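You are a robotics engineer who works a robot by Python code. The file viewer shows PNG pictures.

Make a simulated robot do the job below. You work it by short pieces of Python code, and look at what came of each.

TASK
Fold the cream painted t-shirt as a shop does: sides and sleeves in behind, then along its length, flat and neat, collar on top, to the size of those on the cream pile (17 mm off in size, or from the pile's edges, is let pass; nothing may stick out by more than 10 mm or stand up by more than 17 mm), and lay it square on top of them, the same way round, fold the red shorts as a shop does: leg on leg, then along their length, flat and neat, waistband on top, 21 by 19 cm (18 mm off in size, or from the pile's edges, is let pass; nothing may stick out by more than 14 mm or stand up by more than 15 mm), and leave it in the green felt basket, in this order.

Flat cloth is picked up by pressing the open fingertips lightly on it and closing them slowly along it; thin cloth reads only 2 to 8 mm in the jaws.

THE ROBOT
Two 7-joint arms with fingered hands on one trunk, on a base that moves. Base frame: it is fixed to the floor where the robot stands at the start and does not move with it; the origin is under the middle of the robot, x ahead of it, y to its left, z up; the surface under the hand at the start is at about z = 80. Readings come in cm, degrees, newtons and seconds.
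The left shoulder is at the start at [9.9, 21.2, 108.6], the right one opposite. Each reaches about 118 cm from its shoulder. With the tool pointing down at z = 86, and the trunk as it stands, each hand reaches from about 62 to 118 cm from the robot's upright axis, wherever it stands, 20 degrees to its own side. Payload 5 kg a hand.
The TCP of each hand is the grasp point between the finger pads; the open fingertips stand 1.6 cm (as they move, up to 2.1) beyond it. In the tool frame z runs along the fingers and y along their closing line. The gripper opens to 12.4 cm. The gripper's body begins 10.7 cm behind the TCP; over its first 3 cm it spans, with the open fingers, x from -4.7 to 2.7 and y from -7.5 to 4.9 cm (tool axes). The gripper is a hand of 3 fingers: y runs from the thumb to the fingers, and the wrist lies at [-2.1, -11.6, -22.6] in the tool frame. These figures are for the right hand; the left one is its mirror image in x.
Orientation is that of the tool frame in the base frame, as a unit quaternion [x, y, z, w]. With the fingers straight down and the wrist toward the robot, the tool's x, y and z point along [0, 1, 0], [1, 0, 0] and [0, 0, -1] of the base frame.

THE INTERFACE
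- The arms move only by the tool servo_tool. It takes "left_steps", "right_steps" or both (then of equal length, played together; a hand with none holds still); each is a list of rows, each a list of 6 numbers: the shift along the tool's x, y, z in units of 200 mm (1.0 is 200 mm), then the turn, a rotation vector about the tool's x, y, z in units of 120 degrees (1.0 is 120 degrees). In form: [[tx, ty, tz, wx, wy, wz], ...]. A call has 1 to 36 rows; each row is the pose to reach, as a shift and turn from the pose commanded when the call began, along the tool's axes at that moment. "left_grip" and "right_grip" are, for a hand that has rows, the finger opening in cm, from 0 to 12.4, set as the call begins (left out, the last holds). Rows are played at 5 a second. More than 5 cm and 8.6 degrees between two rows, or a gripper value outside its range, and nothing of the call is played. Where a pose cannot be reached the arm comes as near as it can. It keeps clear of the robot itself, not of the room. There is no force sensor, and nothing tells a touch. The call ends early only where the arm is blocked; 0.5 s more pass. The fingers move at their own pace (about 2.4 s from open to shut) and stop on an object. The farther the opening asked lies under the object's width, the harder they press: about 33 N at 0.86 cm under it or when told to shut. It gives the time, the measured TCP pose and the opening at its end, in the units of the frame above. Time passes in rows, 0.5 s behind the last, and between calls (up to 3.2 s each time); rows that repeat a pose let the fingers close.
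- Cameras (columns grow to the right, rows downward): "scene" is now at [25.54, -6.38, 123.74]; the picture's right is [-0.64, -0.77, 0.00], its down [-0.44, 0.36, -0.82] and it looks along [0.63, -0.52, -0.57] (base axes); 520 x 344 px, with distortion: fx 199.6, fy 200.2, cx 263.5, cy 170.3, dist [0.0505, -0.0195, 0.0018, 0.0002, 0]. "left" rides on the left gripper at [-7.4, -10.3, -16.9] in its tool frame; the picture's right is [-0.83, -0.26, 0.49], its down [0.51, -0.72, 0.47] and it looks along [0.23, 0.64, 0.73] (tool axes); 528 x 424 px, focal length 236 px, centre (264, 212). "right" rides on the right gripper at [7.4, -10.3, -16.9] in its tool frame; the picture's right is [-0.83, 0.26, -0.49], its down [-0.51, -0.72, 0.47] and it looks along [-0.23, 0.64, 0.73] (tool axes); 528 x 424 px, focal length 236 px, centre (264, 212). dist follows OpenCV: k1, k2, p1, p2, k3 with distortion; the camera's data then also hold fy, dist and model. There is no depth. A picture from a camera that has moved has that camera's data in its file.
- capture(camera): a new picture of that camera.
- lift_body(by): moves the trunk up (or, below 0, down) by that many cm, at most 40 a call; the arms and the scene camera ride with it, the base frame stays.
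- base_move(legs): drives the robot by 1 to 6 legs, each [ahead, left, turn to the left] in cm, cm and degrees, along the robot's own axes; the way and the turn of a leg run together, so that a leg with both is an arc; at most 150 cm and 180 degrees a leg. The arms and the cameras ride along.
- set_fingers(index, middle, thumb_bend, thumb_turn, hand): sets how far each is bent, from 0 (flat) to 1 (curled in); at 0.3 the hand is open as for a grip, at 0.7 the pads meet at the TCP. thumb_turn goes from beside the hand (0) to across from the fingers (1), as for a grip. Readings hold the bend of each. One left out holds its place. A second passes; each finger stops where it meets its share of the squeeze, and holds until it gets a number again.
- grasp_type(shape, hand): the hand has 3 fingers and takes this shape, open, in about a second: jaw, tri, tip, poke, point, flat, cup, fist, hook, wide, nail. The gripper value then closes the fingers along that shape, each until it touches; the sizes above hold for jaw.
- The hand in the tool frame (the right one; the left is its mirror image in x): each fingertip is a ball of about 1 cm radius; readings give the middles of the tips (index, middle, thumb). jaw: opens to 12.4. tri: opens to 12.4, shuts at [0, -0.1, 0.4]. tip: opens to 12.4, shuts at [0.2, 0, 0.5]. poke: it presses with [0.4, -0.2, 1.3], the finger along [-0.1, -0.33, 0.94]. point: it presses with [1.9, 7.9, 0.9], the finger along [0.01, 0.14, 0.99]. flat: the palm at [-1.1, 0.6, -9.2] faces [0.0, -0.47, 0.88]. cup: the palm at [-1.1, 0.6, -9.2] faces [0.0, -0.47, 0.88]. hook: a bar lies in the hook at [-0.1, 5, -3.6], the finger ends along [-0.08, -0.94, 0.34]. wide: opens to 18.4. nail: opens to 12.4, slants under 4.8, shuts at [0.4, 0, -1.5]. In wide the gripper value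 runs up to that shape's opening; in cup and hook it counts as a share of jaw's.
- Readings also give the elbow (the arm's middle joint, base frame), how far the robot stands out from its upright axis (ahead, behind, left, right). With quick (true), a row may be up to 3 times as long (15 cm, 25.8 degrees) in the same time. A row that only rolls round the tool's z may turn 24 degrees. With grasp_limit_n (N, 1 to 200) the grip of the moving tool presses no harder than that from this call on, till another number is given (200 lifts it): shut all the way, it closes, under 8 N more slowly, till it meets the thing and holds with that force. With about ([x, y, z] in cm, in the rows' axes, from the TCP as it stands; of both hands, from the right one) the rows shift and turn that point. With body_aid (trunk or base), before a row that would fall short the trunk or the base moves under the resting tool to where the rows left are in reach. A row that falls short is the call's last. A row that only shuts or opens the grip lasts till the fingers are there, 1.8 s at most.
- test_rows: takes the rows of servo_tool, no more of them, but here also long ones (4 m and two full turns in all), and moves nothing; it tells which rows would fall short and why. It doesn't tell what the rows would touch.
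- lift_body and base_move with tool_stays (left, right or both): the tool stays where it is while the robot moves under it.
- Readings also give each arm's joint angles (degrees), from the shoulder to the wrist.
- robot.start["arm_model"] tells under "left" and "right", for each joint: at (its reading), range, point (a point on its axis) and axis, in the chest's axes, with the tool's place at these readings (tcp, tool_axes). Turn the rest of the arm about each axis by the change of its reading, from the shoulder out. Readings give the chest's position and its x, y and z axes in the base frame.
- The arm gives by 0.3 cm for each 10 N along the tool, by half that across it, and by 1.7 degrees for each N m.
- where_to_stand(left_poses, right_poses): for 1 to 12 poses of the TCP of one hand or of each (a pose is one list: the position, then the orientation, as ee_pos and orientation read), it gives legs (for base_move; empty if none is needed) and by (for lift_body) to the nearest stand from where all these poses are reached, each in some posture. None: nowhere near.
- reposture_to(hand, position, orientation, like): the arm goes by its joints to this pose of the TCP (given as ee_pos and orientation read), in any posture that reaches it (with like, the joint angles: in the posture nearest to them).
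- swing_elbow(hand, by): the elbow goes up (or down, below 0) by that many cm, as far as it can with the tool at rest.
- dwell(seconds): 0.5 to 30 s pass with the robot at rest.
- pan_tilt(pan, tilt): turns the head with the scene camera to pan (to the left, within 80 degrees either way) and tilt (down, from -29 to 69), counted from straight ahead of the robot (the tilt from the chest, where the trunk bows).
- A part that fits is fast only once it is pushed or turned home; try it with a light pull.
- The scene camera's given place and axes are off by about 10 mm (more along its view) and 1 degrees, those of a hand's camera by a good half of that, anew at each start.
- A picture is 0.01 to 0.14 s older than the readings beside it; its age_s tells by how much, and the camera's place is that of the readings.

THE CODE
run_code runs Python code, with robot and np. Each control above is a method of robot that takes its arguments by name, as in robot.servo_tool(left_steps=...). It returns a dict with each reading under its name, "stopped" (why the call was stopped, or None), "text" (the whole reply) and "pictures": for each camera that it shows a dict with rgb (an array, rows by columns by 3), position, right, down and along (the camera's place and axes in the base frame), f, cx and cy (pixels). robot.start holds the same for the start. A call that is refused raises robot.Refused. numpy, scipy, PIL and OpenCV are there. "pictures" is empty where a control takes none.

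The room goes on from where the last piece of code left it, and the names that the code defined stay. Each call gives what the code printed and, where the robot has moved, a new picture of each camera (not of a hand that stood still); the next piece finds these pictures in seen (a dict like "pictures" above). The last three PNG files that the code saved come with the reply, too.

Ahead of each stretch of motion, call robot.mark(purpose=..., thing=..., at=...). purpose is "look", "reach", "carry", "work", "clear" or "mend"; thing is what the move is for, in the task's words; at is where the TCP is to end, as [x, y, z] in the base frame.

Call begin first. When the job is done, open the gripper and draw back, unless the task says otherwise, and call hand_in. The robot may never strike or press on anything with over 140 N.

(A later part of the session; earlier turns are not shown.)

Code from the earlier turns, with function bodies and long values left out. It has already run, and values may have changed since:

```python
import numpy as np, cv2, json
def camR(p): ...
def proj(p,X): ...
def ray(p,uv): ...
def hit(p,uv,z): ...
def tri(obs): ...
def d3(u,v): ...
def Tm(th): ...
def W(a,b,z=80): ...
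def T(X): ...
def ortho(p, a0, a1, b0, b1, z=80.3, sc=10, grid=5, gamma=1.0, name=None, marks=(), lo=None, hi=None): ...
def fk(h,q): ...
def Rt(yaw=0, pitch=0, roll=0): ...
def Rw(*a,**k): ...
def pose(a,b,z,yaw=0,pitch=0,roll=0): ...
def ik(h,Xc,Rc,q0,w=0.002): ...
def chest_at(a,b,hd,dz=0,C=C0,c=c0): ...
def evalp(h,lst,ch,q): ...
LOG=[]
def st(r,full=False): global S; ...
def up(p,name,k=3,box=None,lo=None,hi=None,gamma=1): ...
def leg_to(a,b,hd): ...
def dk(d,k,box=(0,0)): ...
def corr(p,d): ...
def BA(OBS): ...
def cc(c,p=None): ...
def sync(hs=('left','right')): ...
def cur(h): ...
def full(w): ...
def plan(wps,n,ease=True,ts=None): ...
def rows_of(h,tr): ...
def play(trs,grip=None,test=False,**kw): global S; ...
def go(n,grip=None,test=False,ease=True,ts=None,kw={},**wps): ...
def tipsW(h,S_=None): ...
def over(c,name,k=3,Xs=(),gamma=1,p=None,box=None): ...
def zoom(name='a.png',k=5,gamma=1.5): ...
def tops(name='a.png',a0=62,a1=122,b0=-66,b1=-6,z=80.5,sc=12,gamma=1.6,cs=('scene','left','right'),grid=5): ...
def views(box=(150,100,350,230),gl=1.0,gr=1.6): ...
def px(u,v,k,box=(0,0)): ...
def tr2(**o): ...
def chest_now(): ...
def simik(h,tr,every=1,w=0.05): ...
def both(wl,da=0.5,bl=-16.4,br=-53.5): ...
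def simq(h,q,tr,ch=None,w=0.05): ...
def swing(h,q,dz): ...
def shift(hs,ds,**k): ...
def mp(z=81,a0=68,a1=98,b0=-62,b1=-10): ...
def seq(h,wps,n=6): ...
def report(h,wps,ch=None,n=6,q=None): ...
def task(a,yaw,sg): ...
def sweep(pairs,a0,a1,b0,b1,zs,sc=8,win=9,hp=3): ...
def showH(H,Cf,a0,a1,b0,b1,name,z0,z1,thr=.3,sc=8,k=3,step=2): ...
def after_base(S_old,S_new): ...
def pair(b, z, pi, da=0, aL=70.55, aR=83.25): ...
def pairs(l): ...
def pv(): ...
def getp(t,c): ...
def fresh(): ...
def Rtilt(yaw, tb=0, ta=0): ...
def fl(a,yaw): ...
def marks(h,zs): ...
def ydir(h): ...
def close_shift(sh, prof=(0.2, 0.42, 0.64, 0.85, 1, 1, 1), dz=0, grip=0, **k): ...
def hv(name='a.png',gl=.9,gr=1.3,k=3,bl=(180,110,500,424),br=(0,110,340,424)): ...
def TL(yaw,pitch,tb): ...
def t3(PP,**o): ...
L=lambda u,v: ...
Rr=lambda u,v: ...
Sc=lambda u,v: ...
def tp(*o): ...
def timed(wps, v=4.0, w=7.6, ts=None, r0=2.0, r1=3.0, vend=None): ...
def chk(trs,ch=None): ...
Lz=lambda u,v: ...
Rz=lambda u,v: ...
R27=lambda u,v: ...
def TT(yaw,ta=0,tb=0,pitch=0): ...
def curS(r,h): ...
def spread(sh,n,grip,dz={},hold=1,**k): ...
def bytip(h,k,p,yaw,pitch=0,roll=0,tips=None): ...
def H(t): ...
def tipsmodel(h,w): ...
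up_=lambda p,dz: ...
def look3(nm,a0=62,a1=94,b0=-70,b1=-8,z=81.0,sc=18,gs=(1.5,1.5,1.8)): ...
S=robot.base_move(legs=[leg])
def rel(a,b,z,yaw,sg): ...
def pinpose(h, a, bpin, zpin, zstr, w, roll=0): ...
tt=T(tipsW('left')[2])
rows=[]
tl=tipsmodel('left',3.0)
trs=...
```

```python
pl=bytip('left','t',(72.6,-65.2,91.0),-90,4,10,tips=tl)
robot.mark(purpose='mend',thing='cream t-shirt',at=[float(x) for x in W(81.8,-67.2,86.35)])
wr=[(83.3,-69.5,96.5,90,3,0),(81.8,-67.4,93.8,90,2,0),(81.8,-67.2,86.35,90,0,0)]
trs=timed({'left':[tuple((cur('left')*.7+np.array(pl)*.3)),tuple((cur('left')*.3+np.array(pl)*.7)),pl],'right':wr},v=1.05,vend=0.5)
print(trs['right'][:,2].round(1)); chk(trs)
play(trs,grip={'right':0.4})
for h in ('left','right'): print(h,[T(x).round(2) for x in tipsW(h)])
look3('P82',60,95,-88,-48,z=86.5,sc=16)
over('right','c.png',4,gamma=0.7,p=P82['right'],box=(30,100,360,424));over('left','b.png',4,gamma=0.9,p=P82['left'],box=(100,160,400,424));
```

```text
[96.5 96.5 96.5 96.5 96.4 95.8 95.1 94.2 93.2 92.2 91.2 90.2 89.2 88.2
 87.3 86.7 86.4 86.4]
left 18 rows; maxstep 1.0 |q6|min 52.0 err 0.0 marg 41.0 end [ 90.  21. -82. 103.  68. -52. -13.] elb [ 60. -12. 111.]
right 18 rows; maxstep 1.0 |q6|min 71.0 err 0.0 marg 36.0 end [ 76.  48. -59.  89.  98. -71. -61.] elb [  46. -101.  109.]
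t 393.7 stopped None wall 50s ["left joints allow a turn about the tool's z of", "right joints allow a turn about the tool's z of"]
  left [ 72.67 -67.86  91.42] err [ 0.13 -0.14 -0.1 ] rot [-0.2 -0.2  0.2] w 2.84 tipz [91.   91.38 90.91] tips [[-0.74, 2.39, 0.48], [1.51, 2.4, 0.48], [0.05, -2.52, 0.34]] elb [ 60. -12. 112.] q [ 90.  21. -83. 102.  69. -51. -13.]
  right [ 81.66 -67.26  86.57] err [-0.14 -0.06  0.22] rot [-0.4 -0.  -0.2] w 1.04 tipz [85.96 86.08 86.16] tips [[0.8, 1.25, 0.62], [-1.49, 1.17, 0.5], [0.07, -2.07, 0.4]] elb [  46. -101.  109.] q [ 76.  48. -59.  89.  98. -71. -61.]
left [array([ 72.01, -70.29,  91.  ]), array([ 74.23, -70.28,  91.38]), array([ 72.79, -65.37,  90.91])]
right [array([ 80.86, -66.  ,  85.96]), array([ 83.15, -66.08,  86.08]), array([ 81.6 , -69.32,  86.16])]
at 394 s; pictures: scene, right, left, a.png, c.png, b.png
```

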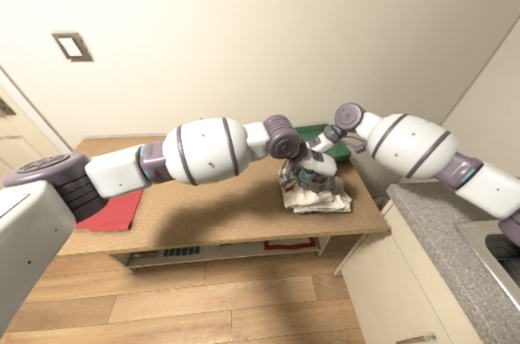

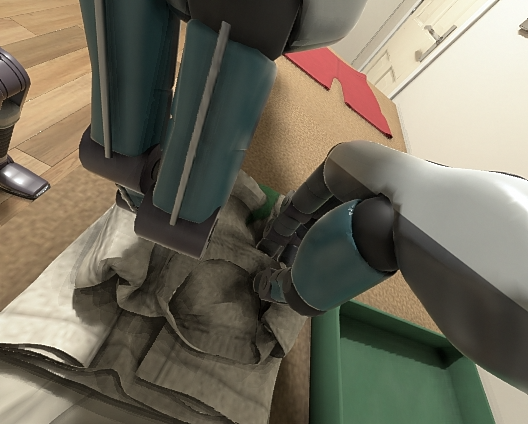

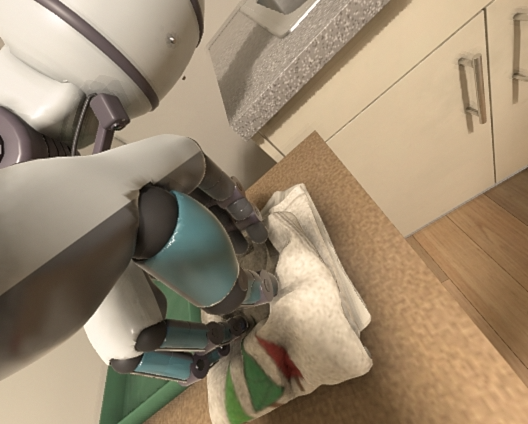

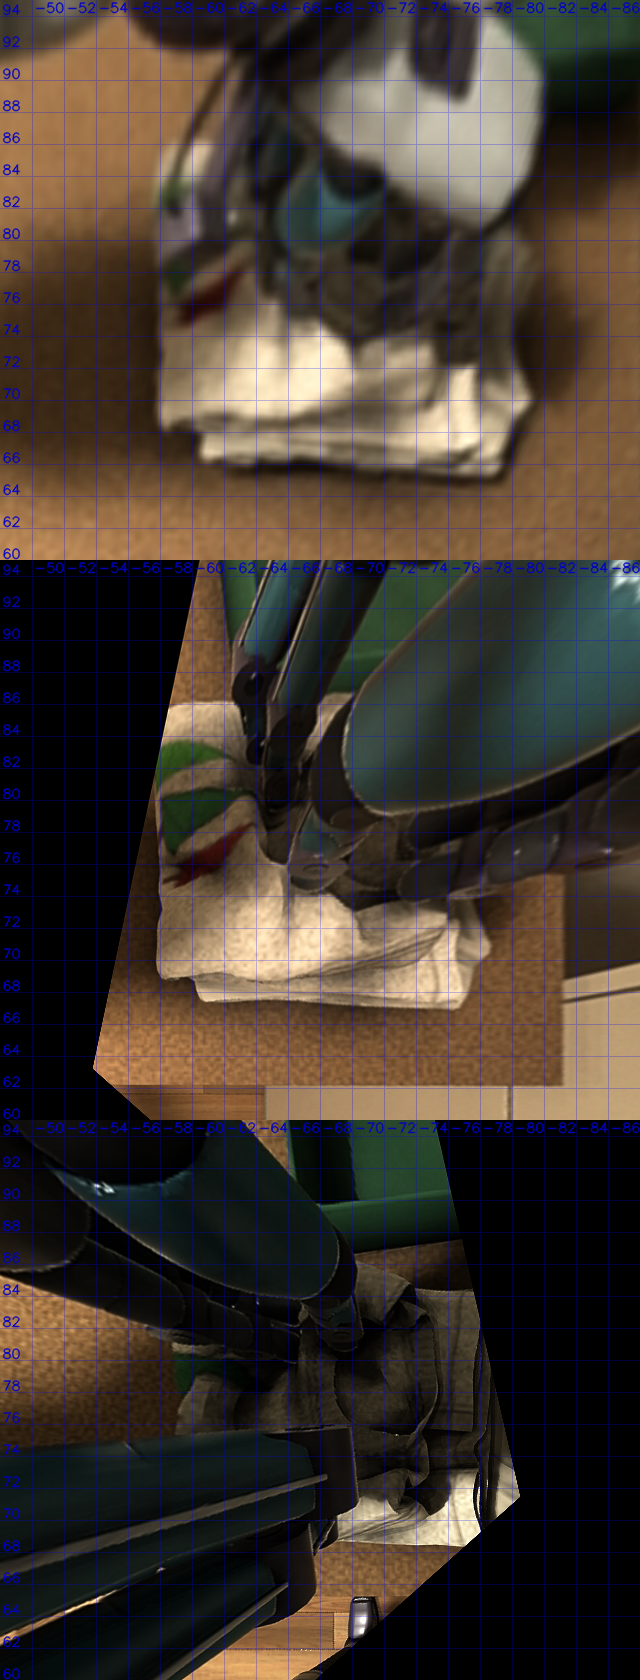

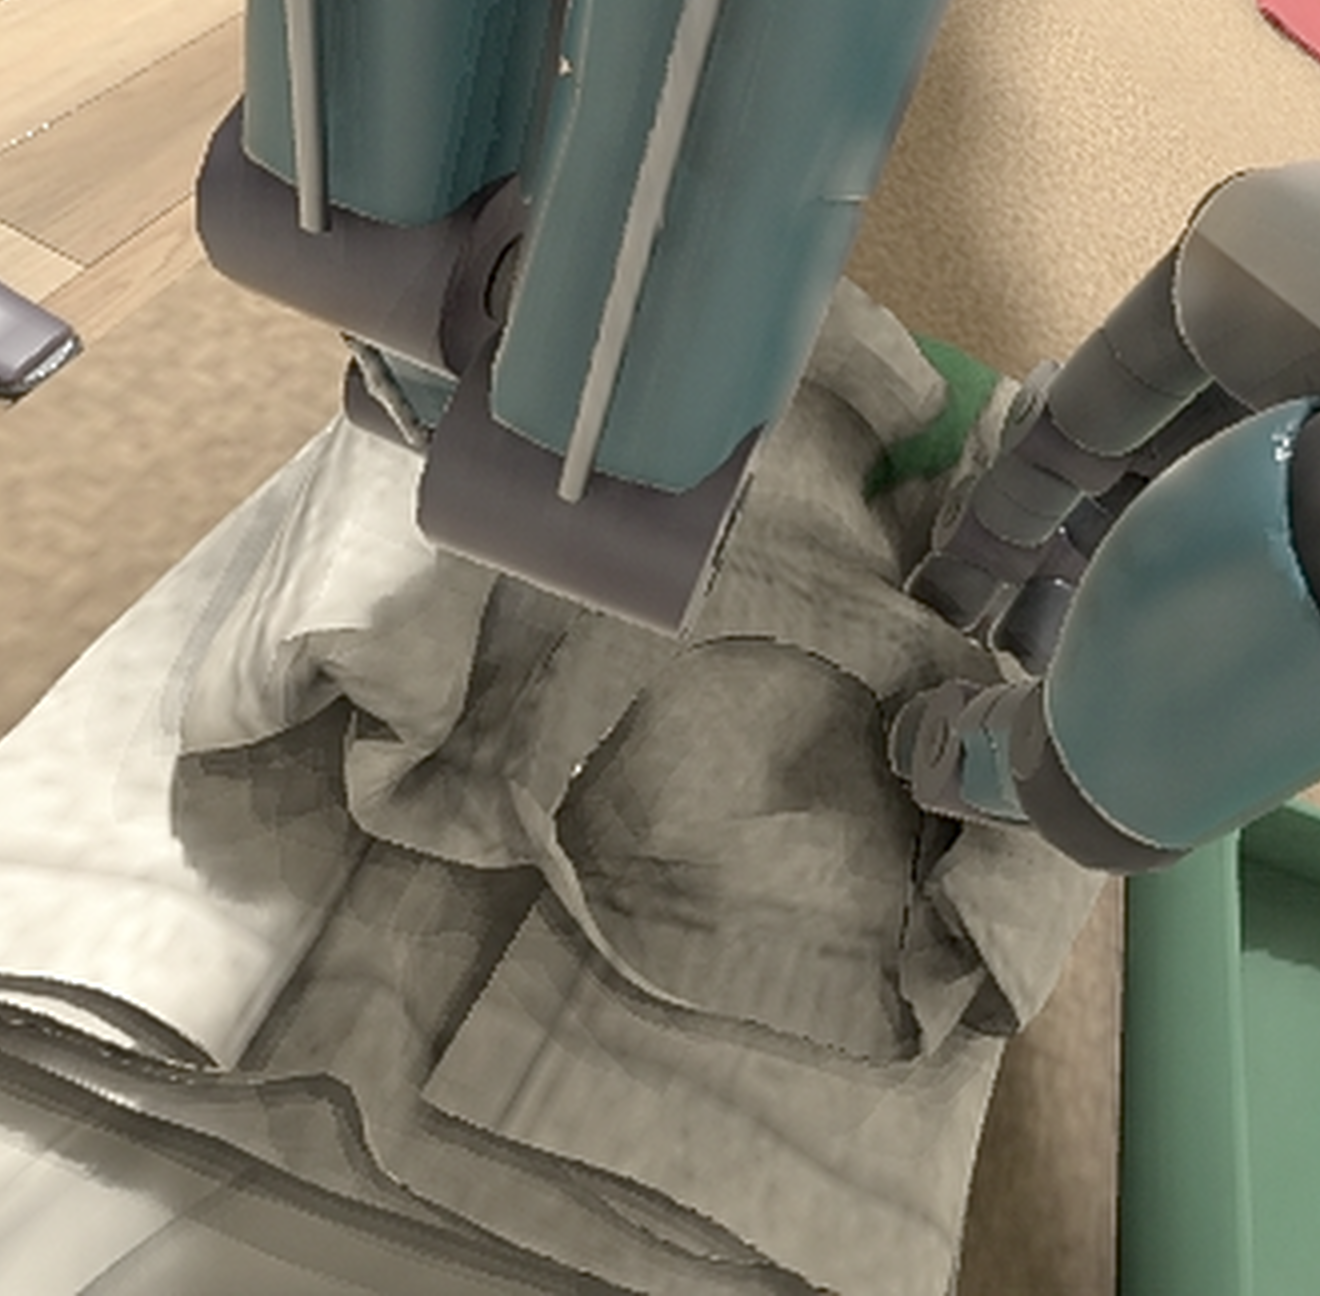

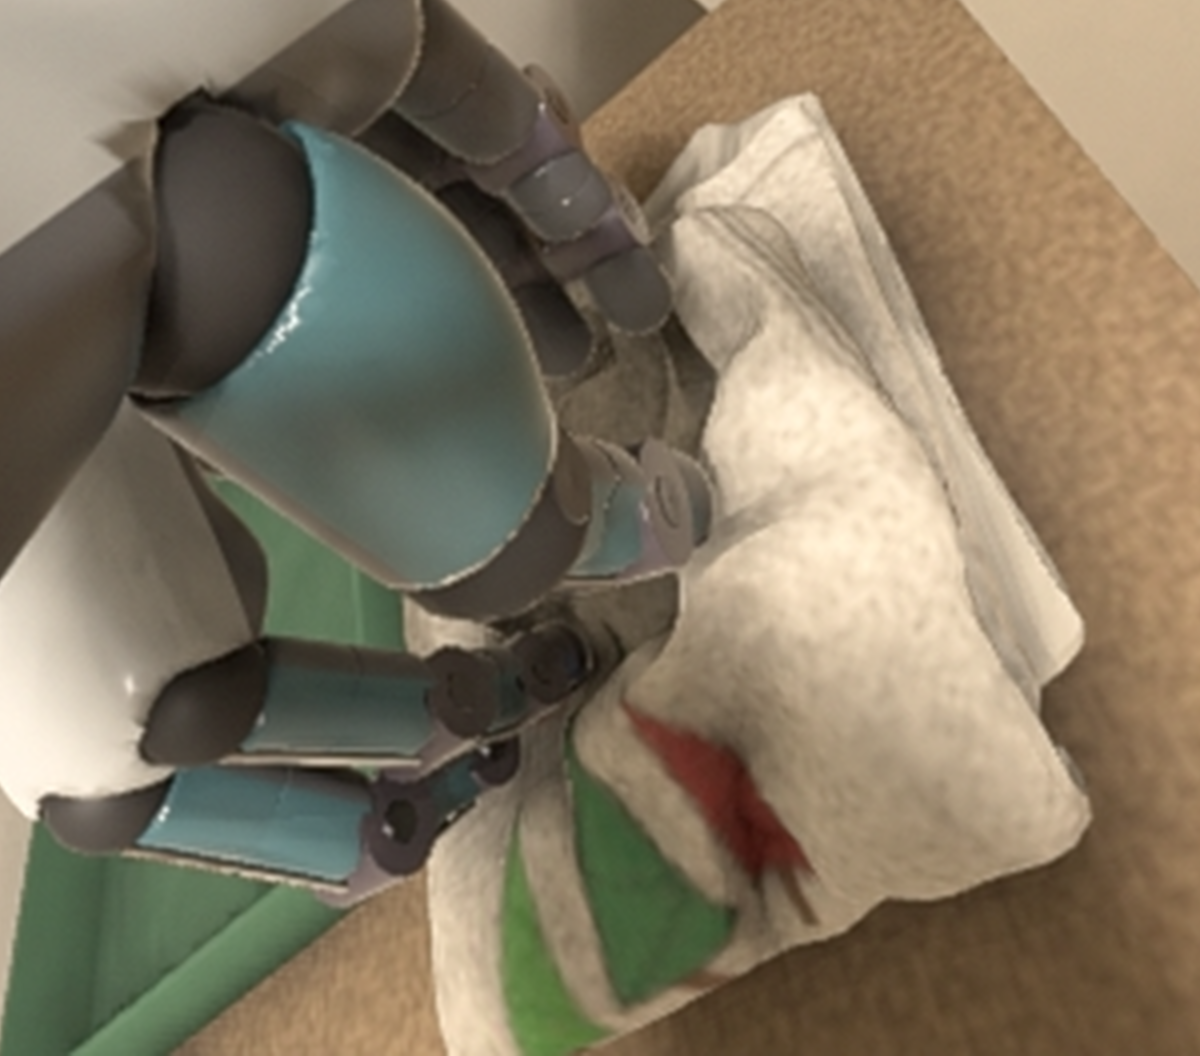

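```python
n=6
trs={'left':np.array([cur('left')+np.array([-2.6,0,2.6,0,0,0])*max(0,i)/(n-1) for i in range(n)]),'right':np.array([cur('right')+np.array([0,0,-0.15,0,0,0]) for i in range(n)])}
play(trs)
for h in ('left','right'): print(h,[T(x).round(2) for x in tipsW(h)])
look3('P83',60,95,-88,-48,z=86.5,sc=16)
over('right','c.png',4,gamma=0.7,p=P83['right'],box=(30,100,360,424));over('left','b.png',4,gamma=0.9,p=P83['left'],box=(100,160,400,424));
```

```text
t 396.3 stopped None wall 44s ["left joints allow a turn about the tool's z of", "right joints allow a turn about the tool's z of"]
  left [ 69.87 -67.66  94.14] err [-0.07  0.06  0.02] rot [0.2 0.2 0.3] w 2.96 tipz [93.69 94.09 93.6 ] tips [[-0.74, 2.39, 0.48], [1.51, 2.4, 0.48], [0.11, -2.64, 0.39]] elb [ 60. -11. 113.] q [ 92.  21. -82. 107.  67. -54.  -9.]
  right [ 81.54 -67.2   86.55] err [-0.26 -0.    0.35] rot [-0.  -0.1 -0.1] w 0.0 tipz [86.06 86.05 86.15] tips [[0.92, 0.61, 0.49], [-1.51, 0.69, 0.5], [0.05, -1.38, 0.4]] elb [  45. -101.  109.] q [ 76.  48. -59.  90.  98. -71. -60.]
left [array([ 69.21, -70.08,  93.69]), array([ 71.43, -70.08,  94.09]), array([ 70.05, -65.05,  93.6 ])]
right [array([ 80.62, -66.59,  86.06]), array([ 83.05, -66.51,  86.05]), array([ 81.49, -68.58,  86.15])]
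at 396 s; pictures: scene, right, left, a.png, c.png, b.png
```

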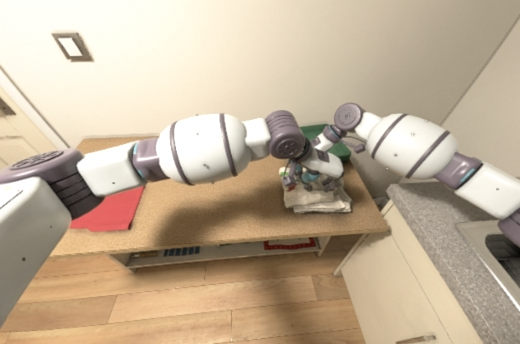

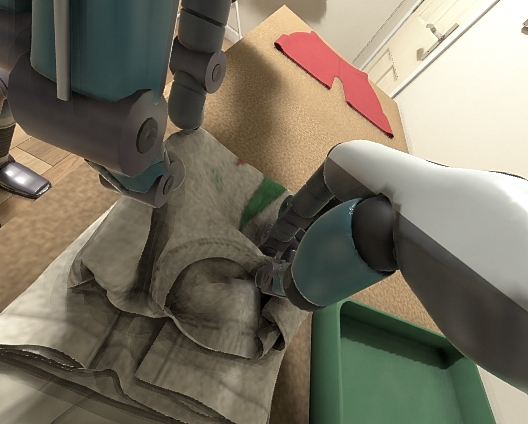

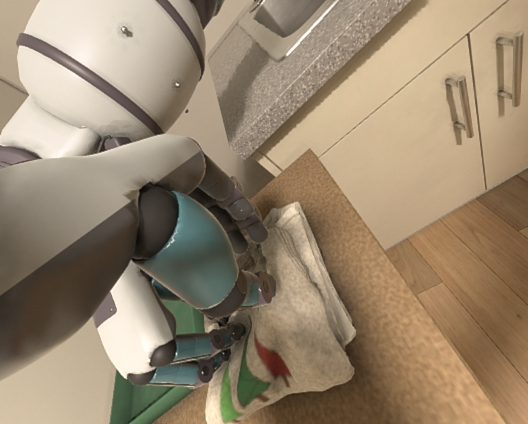

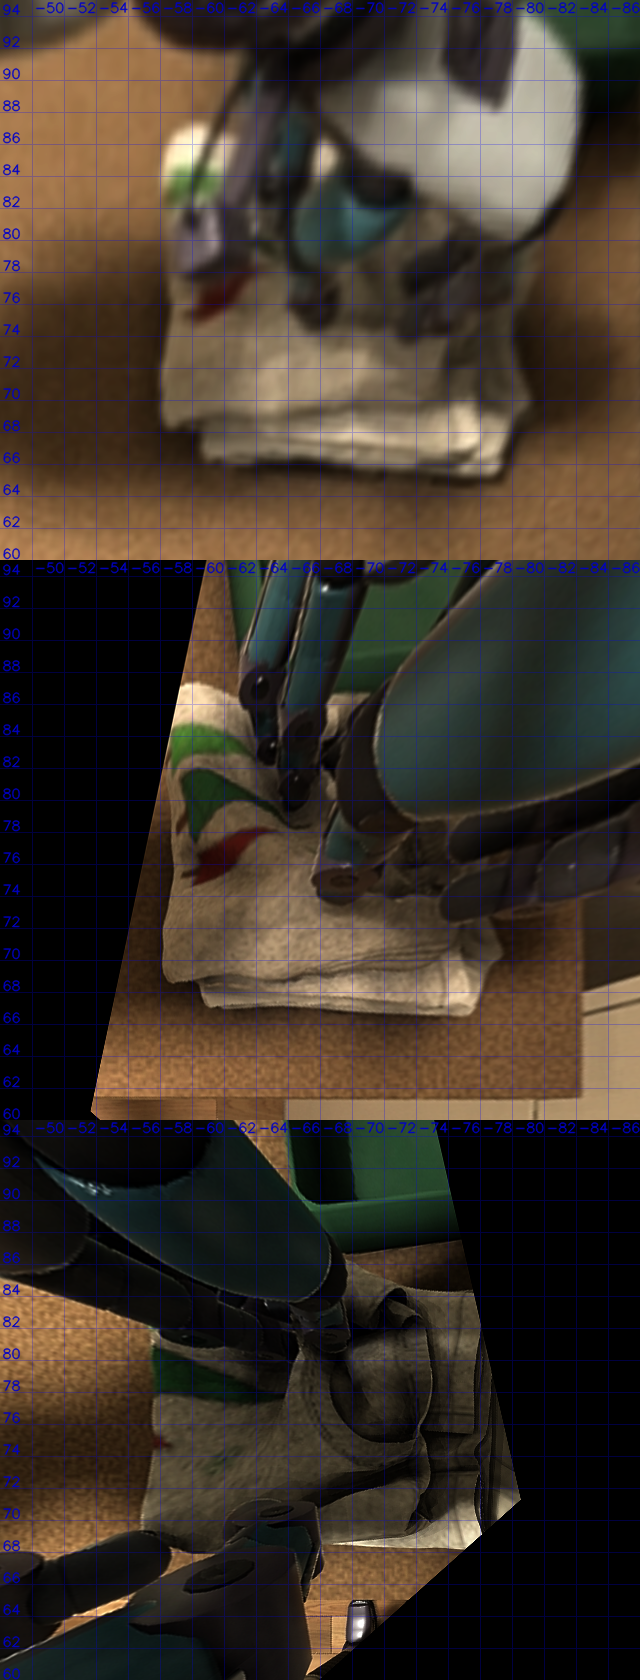

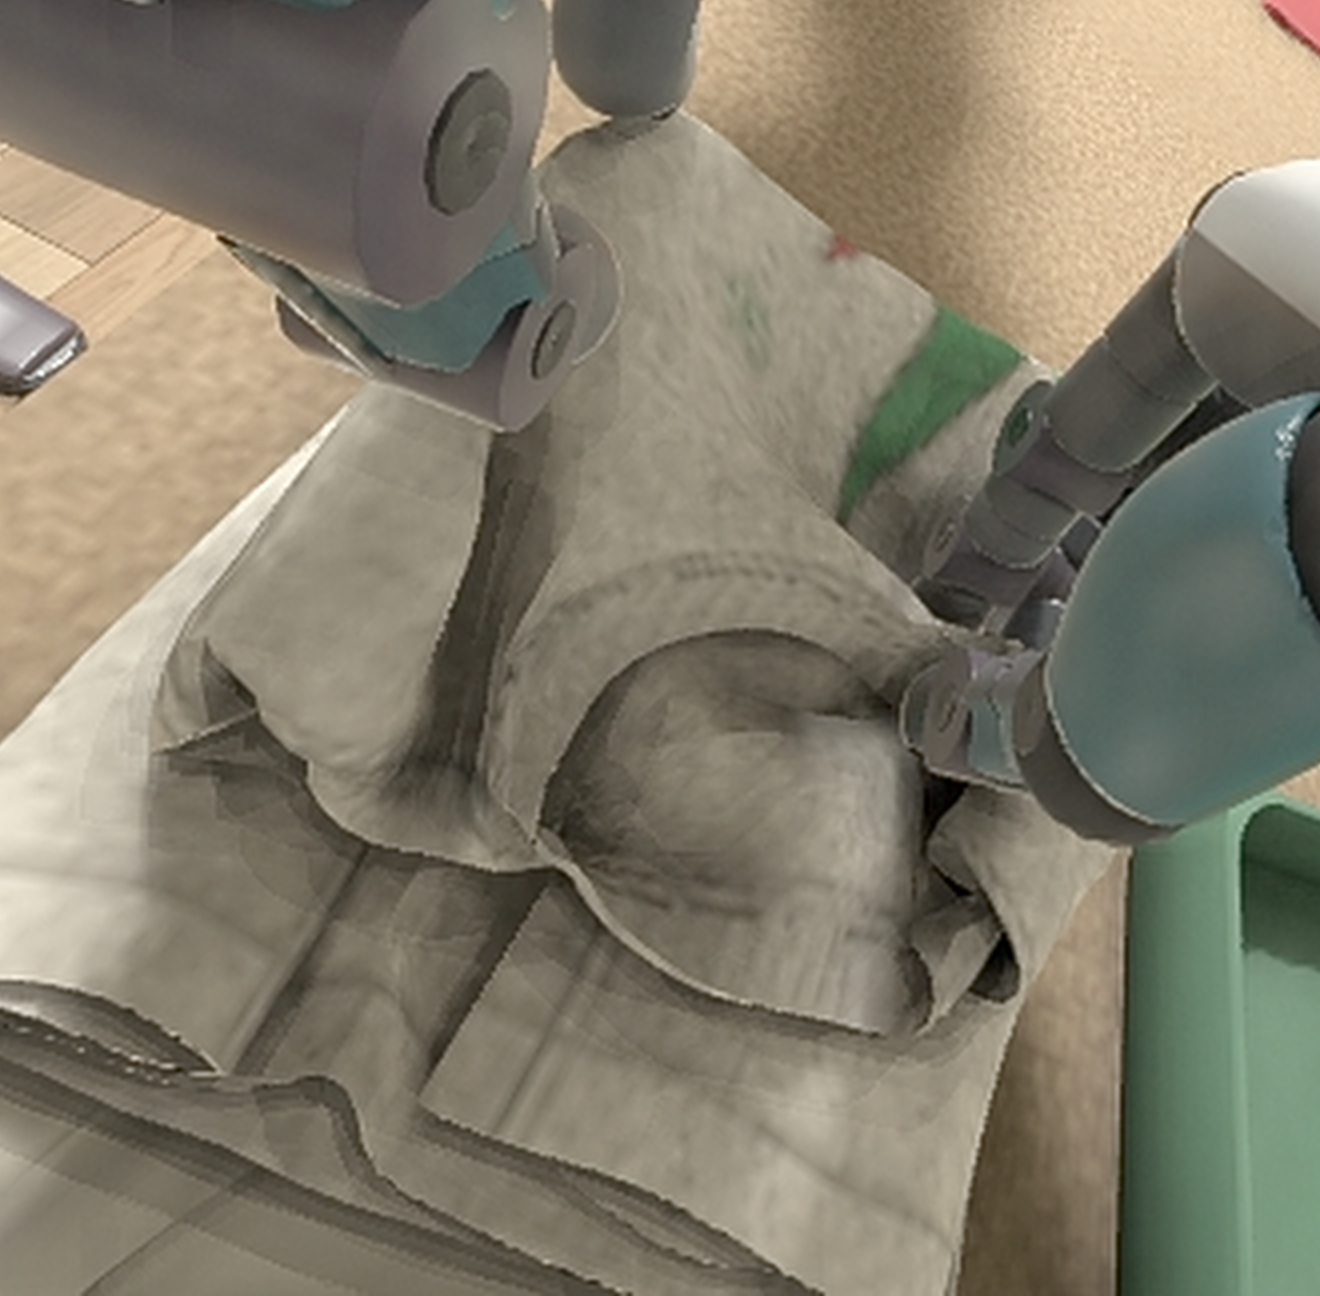

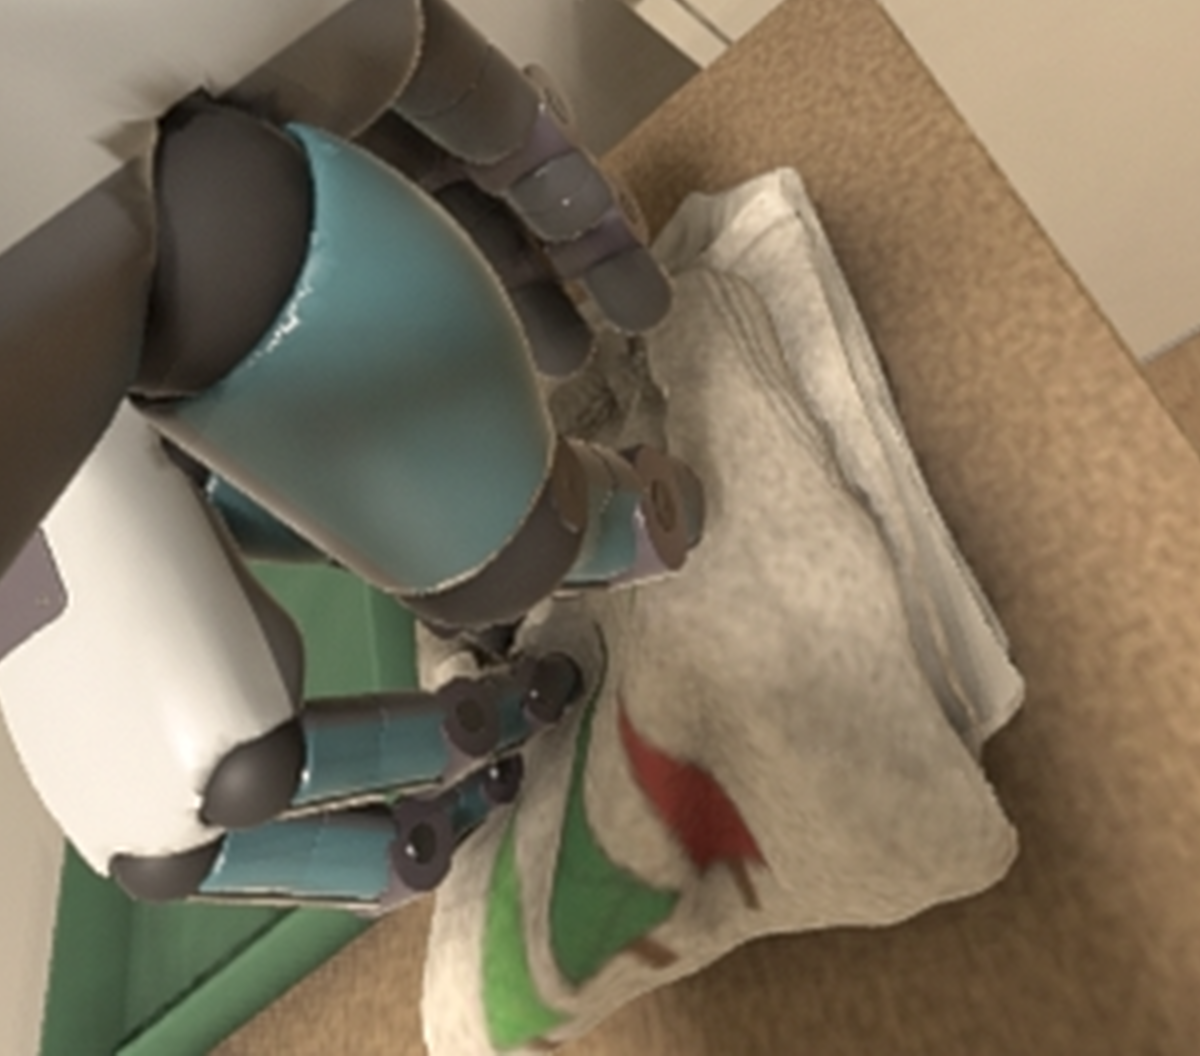

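```python
Lb=(100,160);Rb=(30,100)
for nm,l,r in [('green star',(632,600),(748,305)),('red tip',(622,700),(822,258)),('dg tip',(598,625),(842,520)),('lump end',(690,272),(205,640))]:
    print(nm,tp((P83,'left',px(*l,4,Lb)),(P83,'right',px(*r,4,Rb))))
over('scene','a.png',12,gamma=0.9,p=P83['scene'],box=(265,135,375,225),Xs=list(tipsW('left')));
over('right','c.png',10,gamma=0.7,p=P83['right'],box=(130,90,260,200));
```

```text
green star ([73.61, -65.31, 90.61], [[0.3, -0.2], [0.4, -0.1]])
red tip ([74.36, -63.3, 90.76], [[0.4, -0.4], [0.6, -0.1]])
dg tip ([77.34, -66.62, 87.81], [[-0.8, 0.7], [-1.4, 0.2]])
lump end ([70.01, -73.96, 89.16], [[-0.0, 0.0], [-0.0, -0.0]])
at 396 s; pictures: a.png, c.png
```

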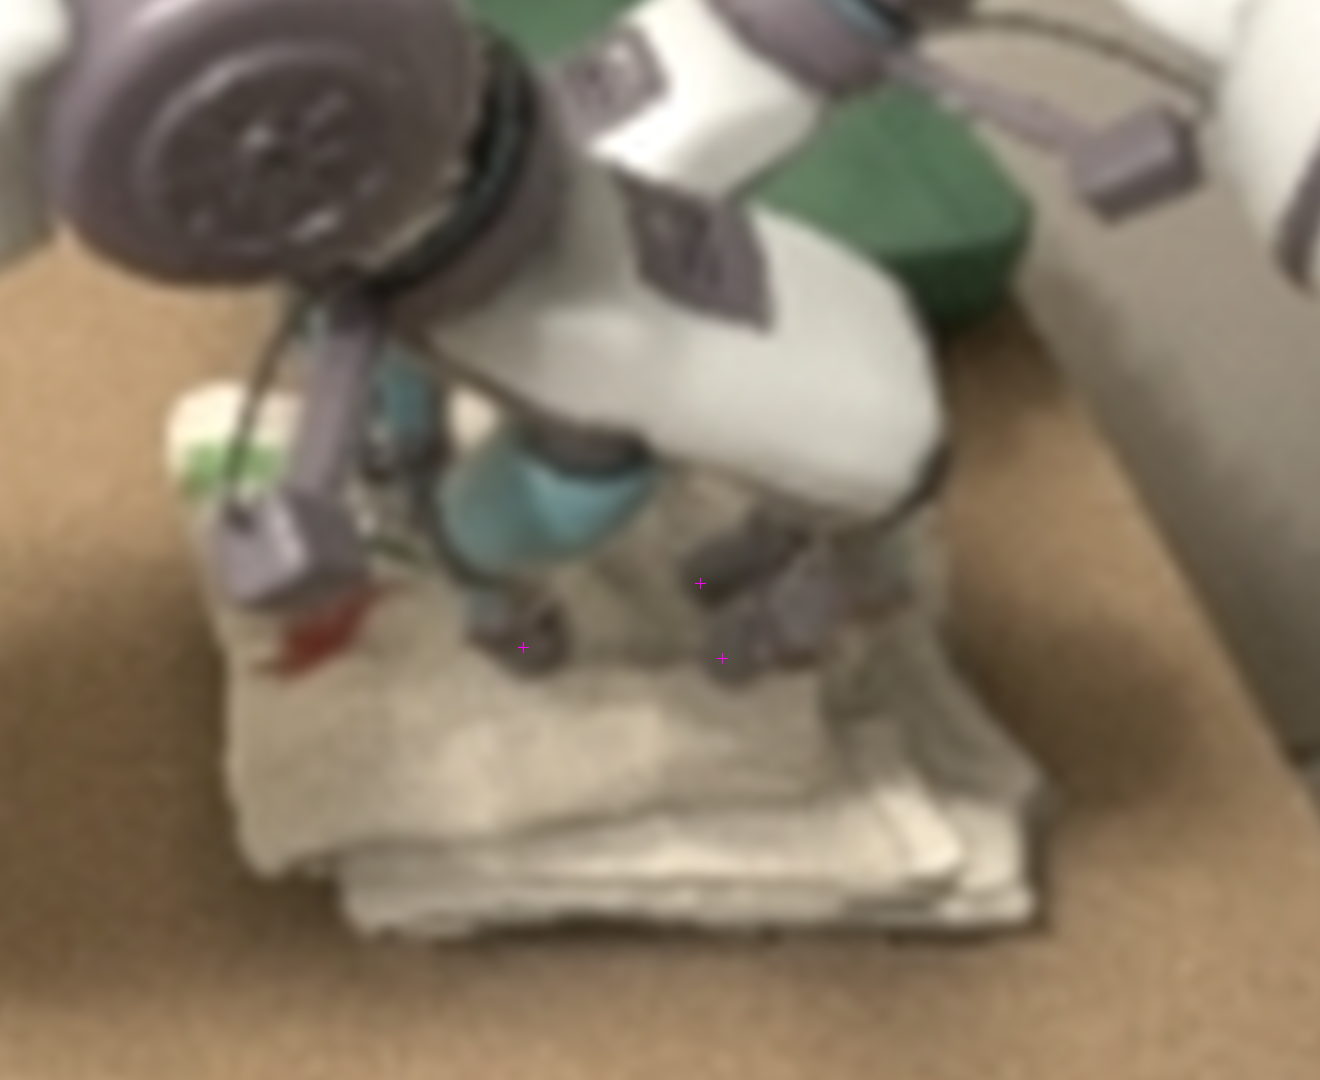

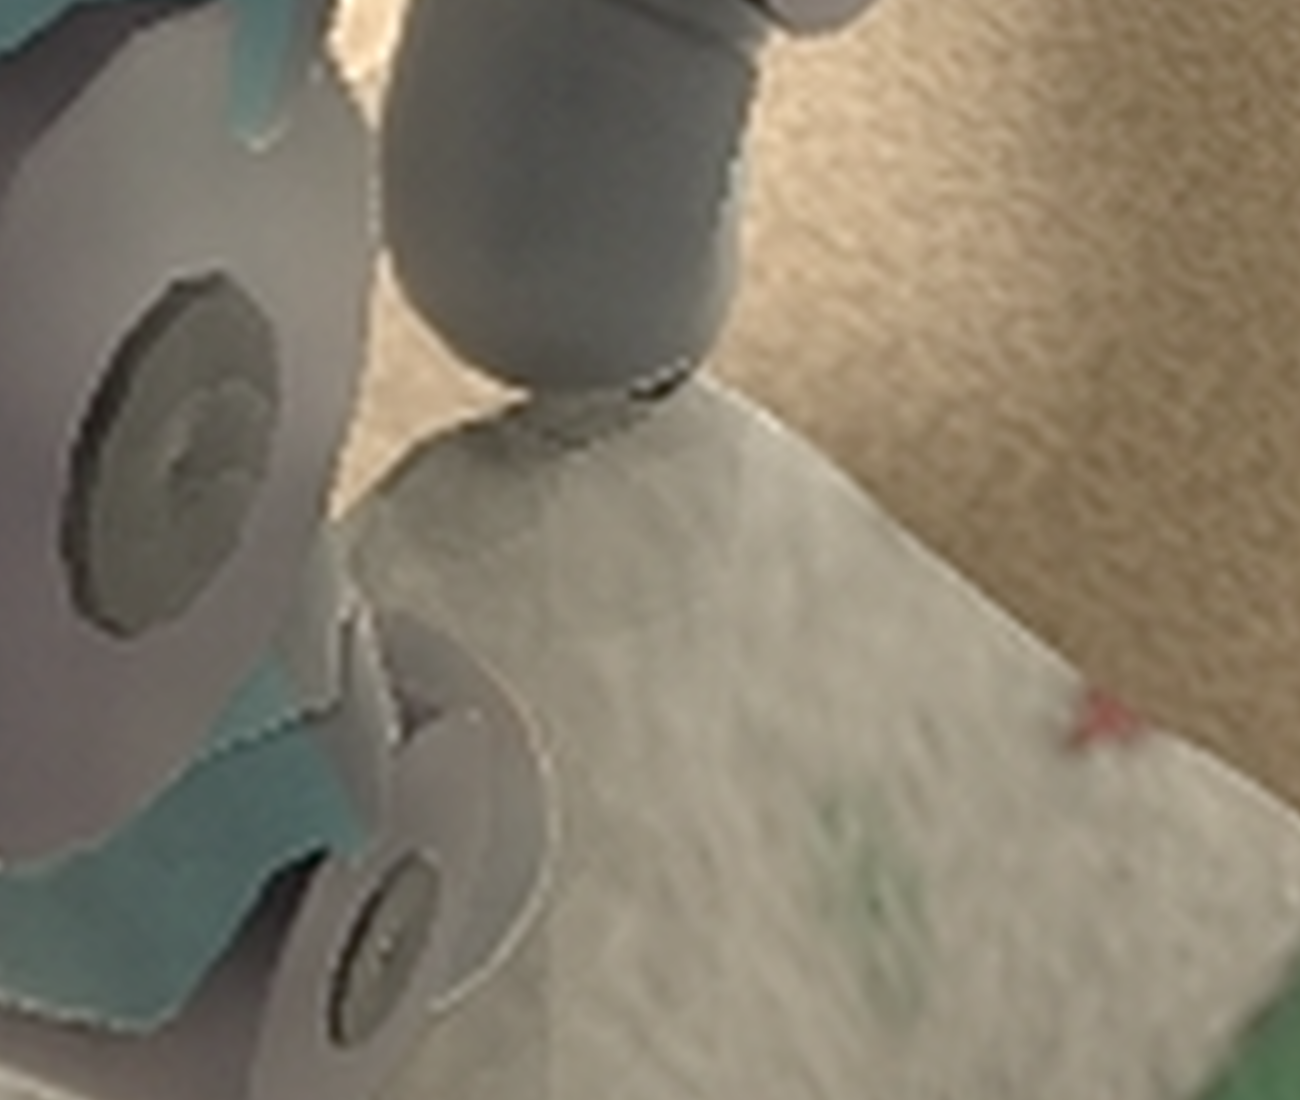

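```python
pl=bytip('left','t',(71.0,-64.7,97.6),-90,4,28,tips=tl)
trs=timed({'left':[pl]},v=0.8,w=3.5)
n=len(trs['left']); trs['right']=np.array([cur('right')]*n)
chk({'left':trs['left']})
play(trs,grip={'right':0.0})
for h in ('left','right'): print(h,[T(x).round(2) for x in tipsW(h)])
look3('P84',60,95,-88,-48,z=86.5,sc=16)
over('right','c.png',4,gamma=0.7,p=P84['right'],box=(30,40,360,424));over('left','b.png',4,gamma=0.9,p=P84['left'],box=(100,160,400,424));
```

```text
left 8 rows; maxstep 4.0 |q6|min 54.0 err 0.1 marg 28.0 end [ 92.  23. -82. 116.  45. -57.  -1.] elb [ 60. -10. 113.]
t 398.6 stopped None wall 51s ["left joints allow a turn about the tool's z of", "right joints allow a turn about the tool's z of"]
  left [ 71.07 -67.15  97.85] err [ 0.23  0.07 -0.24] rot [-0.2  0.2  0.1] w 3.08 tipz [97.25 98.31 97.3 ] tips [[-0.74, 2.39, 0.48], [1.51, 2.4, 0.48], [-0.07, -2.65, 0.37]] elb [ 60. -10. 114.] q [ 92.  23. -83. 116.  45. -56.  -1.]
  right [ 81.69 -67.    86.8 ] err [-0.11  0.2   0.6 ] rot [-0.2  0.3 -0.1] w 0.0 tipz [86.28 86.36 86.52] tips [[0.39, 0.57, 0.52], [-1.47, 0.43, 0.43], [-0.2, -1.19, 0.28]] elb [  45. -101.  109.] q [ 76.  48. -59.  90.  98. -71. -60.]
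left [array([ 70.64, -69.59,  97.25]), array([ 72.62, -69.53,  98.31]), array([ 71.19, -64.53,  97.3 ])]
right [array([ 81.3 , -66.43,  86.28]), array([ 83.16, -66.57,  86.36]), array([ 81.89, -68.19,  86.52])]
at 399 s; pictures: scene, left, a.png, c.png, b.png
```

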